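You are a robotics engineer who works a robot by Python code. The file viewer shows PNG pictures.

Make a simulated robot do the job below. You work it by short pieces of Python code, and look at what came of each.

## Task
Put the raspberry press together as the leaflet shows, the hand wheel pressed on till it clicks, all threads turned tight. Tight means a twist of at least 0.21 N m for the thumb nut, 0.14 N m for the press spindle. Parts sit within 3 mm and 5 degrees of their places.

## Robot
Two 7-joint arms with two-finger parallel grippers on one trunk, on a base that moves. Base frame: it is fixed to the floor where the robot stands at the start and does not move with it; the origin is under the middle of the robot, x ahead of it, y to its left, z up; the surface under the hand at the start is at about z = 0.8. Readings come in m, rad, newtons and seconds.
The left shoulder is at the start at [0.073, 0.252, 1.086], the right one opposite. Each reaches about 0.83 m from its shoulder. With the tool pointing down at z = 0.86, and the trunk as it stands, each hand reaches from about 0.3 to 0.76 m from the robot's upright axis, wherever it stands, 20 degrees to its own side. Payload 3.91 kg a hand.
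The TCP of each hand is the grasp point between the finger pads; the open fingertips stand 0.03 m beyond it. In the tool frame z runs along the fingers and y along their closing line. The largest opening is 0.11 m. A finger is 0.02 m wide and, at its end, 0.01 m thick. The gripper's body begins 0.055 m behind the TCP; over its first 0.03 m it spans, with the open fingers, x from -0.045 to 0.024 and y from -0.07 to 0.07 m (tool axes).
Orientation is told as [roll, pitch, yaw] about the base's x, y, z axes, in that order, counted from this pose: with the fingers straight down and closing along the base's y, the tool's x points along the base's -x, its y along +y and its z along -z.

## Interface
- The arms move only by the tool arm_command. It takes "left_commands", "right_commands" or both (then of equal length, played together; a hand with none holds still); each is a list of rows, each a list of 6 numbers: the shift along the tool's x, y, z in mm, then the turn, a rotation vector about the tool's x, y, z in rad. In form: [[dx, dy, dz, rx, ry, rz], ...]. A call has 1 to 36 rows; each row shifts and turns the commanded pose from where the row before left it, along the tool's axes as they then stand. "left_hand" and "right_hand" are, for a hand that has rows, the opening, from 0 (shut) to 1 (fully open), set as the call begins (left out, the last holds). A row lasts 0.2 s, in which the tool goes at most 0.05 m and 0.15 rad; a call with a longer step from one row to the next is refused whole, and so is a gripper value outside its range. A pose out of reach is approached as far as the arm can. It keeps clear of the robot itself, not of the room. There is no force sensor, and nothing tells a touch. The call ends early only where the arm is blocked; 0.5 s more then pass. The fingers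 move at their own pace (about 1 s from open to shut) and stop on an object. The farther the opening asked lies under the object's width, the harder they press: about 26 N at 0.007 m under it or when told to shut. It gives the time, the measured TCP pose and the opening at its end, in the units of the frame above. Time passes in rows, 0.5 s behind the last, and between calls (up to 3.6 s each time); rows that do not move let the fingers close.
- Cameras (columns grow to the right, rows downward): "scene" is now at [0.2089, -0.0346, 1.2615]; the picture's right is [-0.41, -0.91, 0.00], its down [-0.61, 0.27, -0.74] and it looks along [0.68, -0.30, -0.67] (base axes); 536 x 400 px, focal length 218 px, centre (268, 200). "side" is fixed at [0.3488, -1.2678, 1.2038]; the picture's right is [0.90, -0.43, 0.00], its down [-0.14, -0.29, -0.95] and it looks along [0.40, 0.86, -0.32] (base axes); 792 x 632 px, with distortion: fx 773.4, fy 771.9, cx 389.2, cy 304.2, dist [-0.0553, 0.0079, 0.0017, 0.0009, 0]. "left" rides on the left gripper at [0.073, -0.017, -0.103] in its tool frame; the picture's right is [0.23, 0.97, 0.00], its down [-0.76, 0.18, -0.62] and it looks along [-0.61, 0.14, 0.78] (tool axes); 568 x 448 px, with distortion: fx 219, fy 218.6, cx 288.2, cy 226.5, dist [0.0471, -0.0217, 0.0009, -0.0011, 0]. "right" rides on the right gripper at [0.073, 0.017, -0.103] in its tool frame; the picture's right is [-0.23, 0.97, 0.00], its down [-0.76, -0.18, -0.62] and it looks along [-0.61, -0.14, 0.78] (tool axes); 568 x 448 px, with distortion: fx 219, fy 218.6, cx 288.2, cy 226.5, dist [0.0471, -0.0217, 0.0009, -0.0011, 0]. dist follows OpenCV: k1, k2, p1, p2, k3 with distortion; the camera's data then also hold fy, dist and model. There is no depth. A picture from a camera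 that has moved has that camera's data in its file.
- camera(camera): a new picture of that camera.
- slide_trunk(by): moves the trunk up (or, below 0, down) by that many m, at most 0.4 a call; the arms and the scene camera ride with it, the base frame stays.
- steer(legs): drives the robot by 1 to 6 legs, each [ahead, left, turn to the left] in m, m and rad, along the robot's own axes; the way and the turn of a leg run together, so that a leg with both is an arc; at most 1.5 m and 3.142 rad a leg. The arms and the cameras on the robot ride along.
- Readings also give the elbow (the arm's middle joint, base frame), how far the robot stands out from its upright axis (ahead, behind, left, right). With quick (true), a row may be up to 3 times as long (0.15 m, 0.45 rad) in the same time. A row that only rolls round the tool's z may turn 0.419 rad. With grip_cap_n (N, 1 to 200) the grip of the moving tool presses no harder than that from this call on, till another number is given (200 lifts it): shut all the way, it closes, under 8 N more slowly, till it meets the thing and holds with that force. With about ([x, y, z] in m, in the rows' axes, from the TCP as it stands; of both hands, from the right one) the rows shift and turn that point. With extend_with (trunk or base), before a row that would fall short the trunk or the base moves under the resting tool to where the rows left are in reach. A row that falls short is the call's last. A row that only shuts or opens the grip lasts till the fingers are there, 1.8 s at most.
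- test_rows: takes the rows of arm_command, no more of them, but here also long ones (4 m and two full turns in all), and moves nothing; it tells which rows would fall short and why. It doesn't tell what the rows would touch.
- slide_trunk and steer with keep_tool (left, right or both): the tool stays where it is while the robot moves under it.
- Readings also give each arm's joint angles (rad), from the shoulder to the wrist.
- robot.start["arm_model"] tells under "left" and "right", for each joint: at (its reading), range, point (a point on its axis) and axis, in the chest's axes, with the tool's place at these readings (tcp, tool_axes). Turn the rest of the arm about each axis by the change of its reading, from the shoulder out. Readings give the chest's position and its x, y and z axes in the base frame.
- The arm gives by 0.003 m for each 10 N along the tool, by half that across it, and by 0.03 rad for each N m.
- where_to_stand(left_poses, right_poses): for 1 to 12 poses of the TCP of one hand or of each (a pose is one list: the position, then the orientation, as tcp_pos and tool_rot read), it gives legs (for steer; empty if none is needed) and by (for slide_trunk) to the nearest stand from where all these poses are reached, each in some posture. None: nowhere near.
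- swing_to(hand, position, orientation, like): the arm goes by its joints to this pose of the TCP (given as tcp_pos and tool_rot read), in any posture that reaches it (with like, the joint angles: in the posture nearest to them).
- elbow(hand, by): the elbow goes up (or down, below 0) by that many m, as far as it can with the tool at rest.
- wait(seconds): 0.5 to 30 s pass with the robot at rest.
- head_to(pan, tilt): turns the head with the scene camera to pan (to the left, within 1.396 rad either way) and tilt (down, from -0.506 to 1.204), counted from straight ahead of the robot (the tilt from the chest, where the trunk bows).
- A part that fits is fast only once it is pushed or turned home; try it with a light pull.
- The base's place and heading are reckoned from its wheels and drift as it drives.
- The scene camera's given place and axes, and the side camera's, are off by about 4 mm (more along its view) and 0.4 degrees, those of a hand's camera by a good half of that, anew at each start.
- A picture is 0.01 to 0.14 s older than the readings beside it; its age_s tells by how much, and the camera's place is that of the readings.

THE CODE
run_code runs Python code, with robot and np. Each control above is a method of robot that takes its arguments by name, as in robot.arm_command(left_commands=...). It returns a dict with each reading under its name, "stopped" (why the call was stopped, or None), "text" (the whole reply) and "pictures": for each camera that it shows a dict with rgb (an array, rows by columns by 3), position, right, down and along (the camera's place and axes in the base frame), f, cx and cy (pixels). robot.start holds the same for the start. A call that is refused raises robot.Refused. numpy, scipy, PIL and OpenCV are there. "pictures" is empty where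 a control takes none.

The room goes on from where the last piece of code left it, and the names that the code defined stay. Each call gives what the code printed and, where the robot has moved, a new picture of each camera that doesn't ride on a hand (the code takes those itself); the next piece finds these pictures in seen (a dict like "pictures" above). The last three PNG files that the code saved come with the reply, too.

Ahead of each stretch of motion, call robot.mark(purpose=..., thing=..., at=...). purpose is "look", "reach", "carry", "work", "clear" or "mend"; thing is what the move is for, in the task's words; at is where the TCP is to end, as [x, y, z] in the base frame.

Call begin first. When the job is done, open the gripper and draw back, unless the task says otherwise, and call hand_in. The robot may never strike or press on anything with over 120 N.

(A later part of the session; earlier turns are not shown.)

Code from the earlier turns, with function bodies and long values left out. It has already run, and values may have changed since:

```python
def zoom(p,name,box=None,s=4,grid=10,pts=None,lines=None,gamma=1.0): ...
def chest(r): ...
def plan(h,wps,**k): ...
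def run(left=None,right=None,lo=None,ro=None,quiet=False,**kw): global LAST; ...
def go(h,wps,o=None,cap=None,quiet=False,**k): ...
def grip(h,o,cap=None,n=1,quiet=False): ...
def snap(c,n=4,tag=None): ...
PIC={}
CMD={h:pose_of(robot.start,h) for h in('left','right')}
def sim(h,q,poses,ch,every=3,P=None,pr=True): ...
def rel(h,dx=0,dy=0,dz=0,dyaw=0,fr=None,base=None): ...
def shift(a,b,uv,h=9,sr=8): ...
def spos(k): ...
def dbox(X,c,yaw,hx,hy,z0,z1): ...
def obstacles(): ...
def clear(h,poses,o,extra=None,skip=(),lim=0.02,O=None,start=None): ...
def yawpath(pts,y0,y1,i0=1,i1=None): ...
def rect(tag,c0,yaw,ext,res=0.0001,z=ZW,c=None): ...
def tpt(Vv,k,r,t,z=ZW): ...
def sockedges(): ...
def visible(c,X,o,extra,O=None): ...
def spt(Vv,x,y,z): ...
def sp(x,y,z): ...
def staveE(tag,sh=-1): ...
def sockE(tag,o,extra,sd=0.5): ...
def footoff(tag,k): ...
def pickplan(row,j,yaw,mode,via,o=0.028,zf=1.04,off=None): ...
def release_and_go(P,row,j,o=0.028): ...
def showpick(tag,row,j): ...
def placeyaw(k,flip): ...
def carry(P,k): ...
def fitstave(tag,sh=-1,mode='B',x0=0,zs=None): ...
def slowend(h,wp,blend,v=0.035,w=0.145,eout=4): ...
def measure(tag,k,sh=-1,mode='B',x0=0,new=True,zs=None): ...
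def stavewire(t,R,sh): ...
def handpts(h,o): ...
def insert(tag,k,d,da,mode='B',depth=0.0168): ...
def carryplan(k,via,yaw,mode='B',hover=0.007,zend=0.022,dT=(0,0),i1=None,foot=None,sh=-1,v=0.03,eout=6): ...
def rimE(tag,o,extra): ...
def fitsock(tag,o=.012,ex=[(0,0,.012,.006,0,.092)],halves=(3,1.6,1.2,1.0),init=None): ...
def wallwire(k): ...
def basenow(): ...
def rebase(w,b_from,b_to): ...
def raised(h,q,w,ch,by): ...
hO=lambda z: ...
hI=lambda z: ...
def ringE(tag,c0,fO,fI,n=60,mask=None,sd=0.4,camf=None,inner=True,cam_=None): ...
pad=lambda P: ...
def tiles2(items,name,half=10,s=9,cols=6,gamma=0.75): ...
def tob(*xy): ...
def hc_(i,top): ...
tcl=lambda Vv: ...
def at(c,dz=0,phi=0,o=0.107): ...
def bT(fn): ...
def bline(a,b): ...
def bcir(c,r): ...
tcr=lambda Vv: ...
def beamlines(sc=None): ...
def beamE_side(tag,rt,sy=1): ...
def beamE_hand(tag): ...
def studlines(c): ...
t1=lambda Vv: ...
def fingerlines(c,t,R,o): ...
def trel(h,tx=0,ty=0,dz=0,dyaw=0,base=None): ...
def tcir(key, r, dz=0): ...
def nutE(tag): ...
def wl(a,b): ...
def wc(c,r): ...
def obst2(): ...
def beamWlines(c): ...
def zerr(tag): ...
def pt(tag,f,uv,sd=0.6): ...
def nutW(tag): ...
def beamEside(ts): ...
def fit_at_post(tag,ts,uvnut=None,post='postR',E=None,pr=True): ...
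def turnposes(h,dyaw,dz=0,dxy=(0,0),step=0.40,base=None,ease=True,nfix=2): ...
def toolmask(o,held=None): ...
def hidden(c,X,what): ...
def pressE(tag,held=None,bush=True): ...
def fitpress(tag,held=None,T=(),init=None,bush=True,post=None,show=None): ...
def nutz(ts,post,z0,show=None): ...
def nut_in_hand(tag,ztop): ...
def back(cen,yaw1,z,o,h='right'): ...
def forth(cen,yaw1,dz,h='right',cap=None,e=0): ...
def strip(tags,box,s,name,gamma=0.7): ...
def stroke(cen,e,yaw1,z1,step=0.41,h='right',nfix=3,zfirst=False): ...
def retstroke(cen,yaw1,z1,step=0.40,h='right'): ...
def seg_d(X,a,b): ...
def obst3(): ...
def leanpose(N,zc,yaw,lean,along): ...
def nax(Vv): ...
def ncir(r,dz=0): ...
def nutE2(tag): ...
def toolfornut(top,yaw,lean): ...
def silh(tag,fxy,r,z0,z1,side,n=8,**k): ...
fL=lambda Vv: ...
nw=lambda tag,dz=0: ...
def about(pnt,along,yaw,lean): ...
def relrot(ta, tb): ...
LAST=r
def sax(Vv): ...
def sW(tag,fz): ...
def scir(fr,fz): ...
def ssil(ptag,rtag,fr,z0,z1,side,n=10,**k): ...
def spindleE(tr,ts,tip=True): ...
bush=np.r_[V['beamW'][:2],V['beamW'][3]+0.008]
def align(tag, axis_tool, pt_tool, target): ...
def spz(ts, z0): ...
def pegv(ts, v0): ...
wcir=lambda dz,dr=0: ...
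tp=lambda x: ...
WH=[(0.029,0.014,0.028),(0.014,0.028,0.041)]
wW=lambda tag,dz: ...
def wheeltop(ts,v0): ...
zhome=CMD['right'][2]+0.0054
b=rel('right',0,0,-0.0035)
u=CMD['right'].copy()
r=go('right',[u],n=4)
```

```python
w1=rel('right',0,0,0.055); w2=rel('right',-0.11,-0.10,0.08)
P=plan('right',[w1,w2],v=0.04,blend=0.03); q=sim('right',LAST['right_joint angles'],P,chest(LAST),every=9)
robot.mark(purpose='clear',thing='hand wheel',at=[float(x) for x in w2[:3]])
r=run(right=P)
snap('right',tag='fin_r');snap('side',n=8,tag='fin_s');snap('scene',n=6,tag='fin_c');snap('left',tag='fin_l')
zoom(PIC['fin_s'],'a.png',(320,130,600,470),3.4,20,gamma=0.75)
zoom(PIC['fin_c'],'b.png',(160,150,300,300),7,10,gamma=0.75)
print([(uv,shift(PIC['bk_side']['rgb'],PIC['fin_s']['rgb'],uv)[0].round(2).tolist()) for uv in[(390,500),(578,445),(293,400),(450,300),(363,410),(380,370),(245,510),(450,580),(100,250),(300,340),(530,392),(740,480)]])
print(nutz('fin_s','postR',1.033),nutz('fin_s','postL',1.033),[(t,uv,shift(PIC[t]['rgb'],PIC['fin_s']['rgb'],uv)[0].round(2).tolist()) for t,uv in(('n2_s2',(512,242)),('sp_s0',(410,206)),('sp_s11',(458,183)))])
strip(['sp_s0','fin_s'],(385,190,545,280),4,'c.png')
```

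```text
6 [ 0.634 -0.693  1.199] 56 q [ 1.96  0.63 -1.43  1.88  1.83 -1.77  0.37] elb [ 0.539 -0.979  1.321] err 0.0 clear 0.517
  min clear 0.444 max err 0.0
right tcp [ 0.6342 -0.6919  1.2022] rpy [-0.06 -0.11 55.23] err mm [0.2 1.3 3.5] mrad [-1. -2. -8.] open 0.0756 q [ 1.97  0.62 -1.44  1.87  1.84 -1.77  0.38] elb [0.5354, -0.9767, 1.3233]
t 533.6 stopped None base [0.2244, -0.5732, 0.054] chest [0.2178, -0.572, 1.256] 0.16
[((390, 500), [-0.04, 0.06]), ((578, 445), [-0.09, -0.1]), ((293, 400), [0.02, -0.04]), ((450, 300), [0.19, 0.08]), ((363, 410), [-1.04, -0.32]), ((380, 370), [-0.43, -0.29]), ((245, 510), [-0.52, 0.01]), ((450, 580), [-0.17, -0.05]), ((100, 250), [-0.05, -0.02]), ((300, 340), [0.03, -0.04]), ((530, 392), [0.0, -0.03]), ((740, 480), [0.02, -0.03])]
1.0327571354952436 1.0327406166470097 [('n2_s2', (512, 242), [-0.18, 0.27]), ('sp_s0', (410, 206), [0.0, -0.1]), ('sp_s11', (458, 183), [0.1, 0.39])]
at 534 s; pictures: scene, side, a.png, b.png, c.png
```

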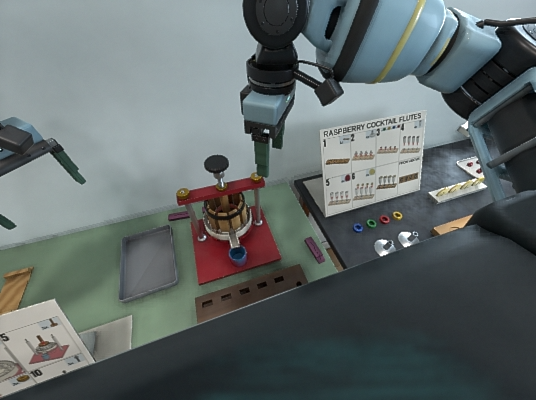

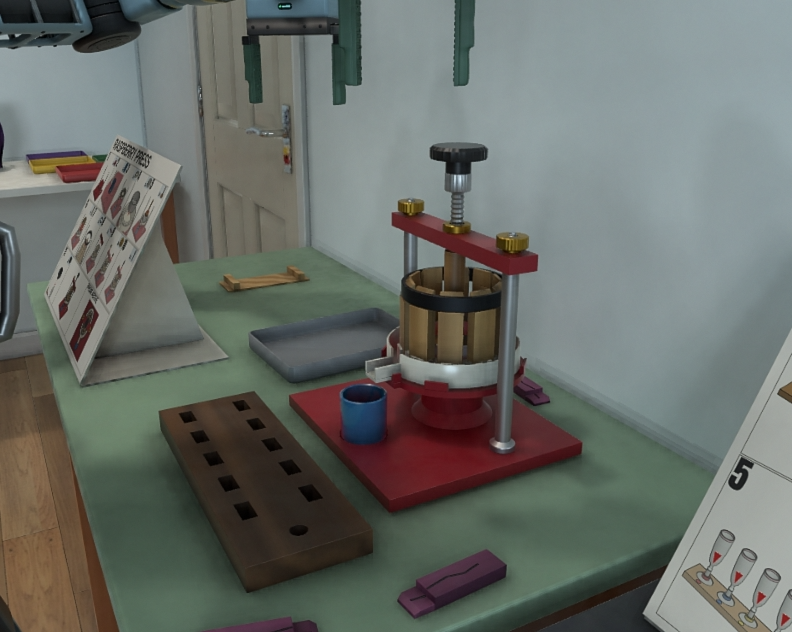

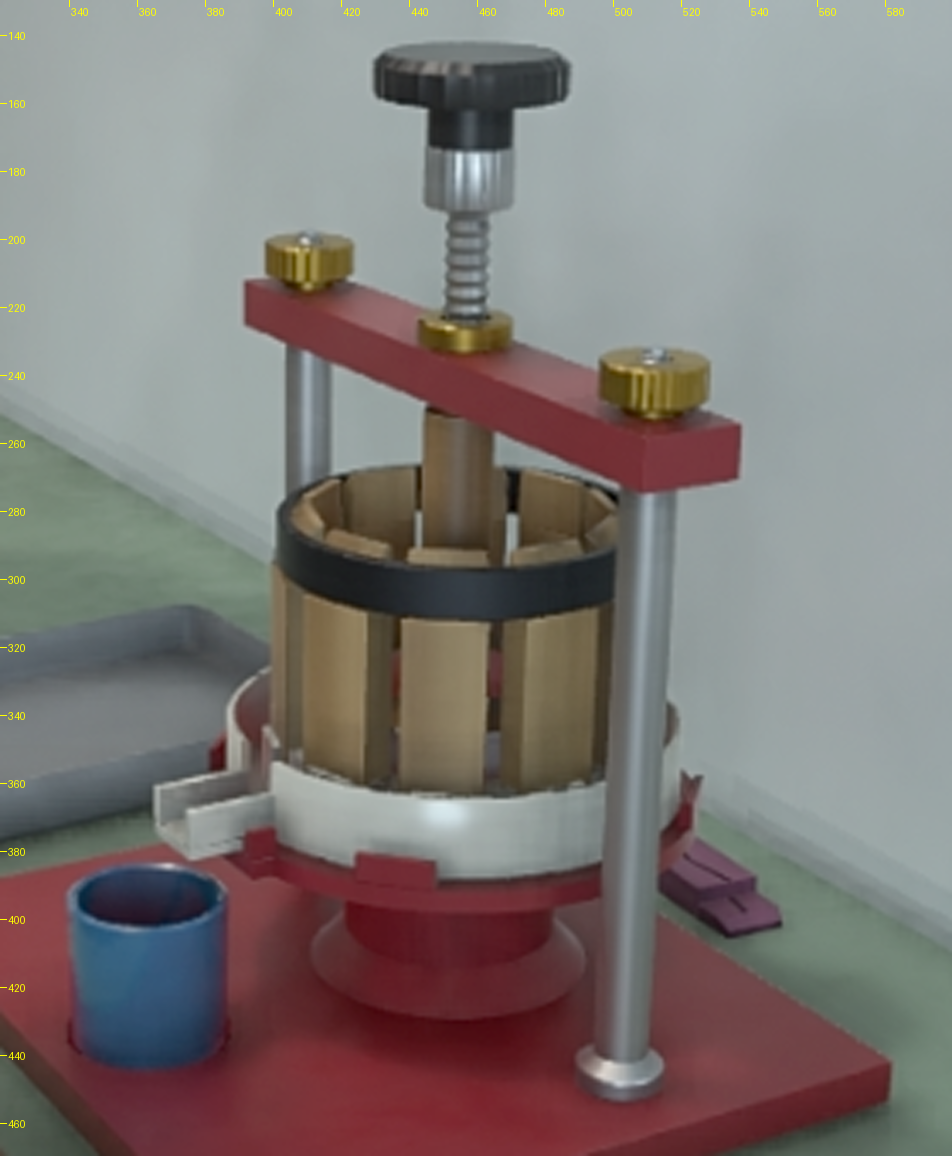

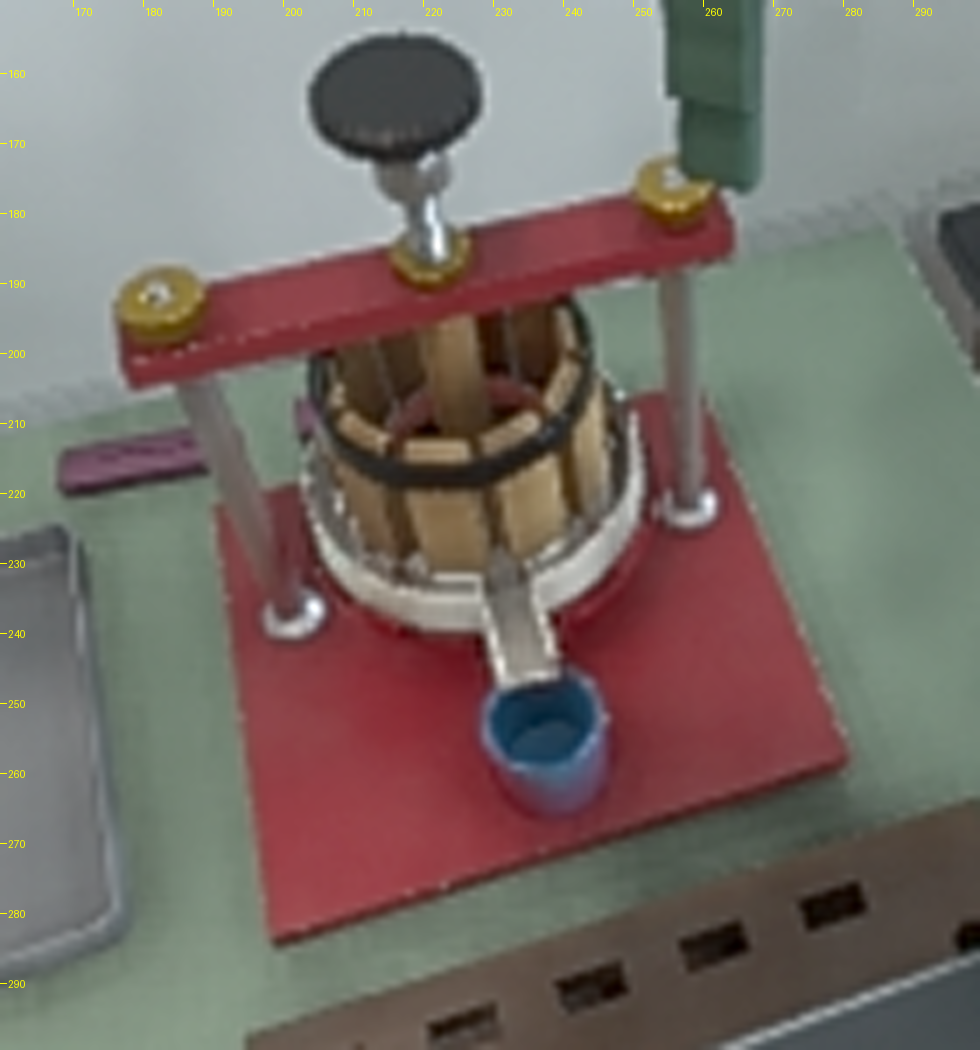

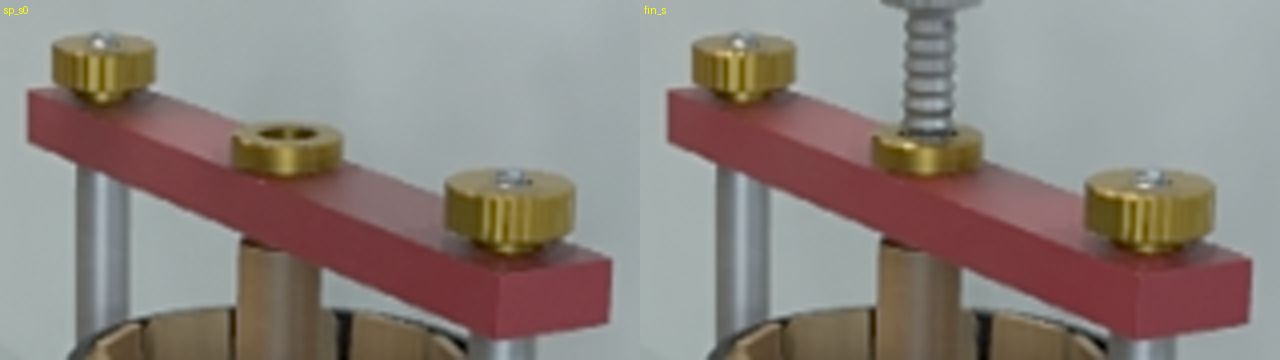

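```python
print([(uv,shift(PIC['bk_side']['rgb'],PIC['fin_s']['rgb'],uv)[0].round(2).tolist()) for uv in[(343,393),(384,395),(345,436),(369,366),(404,285),(440,296),(470,294),(440,360),(447,255),(298,530)]])
strip(['bk_side','fin_s'],(330,260,530,455),3.4,'a.png')
print(LAST['right_opening'],LAST['left_opening'])
```

```text
[((343, 393), [0.29, -0.05]), ((384, 395), [-0.04, -0.02]), ((345, 436), [0.1, -1.21]), ((369, 366), [0.02, -0.12]), ((404, 285), [0.18, 0.25]), ((440, 296), [0.16, 0.03]), ((470, 294), [0.11, 0.14]), ((440, 360), [0.05, 0.02]), ((447, 255), [1, -8]), ((298, 530), [0, -8])]
0.0756 0.1076
at 534 s; pictures: a.png
```

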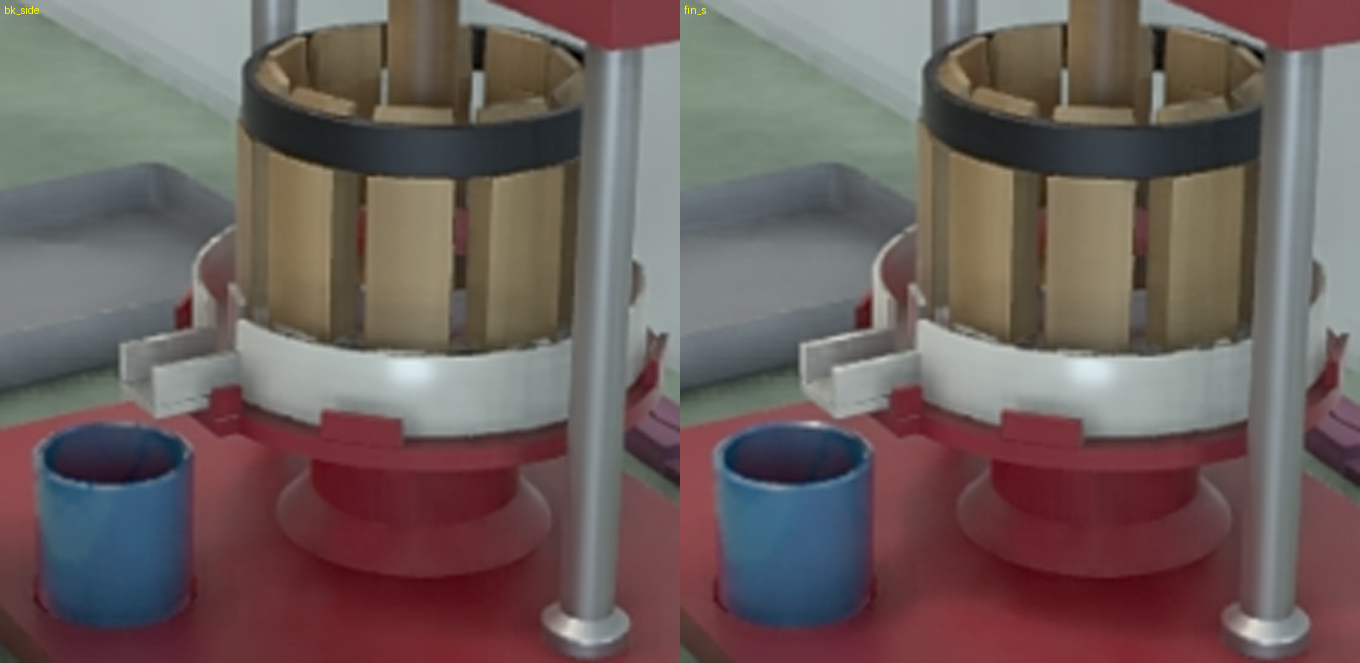

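Request:
hand_in()

```text
Handed in.
```

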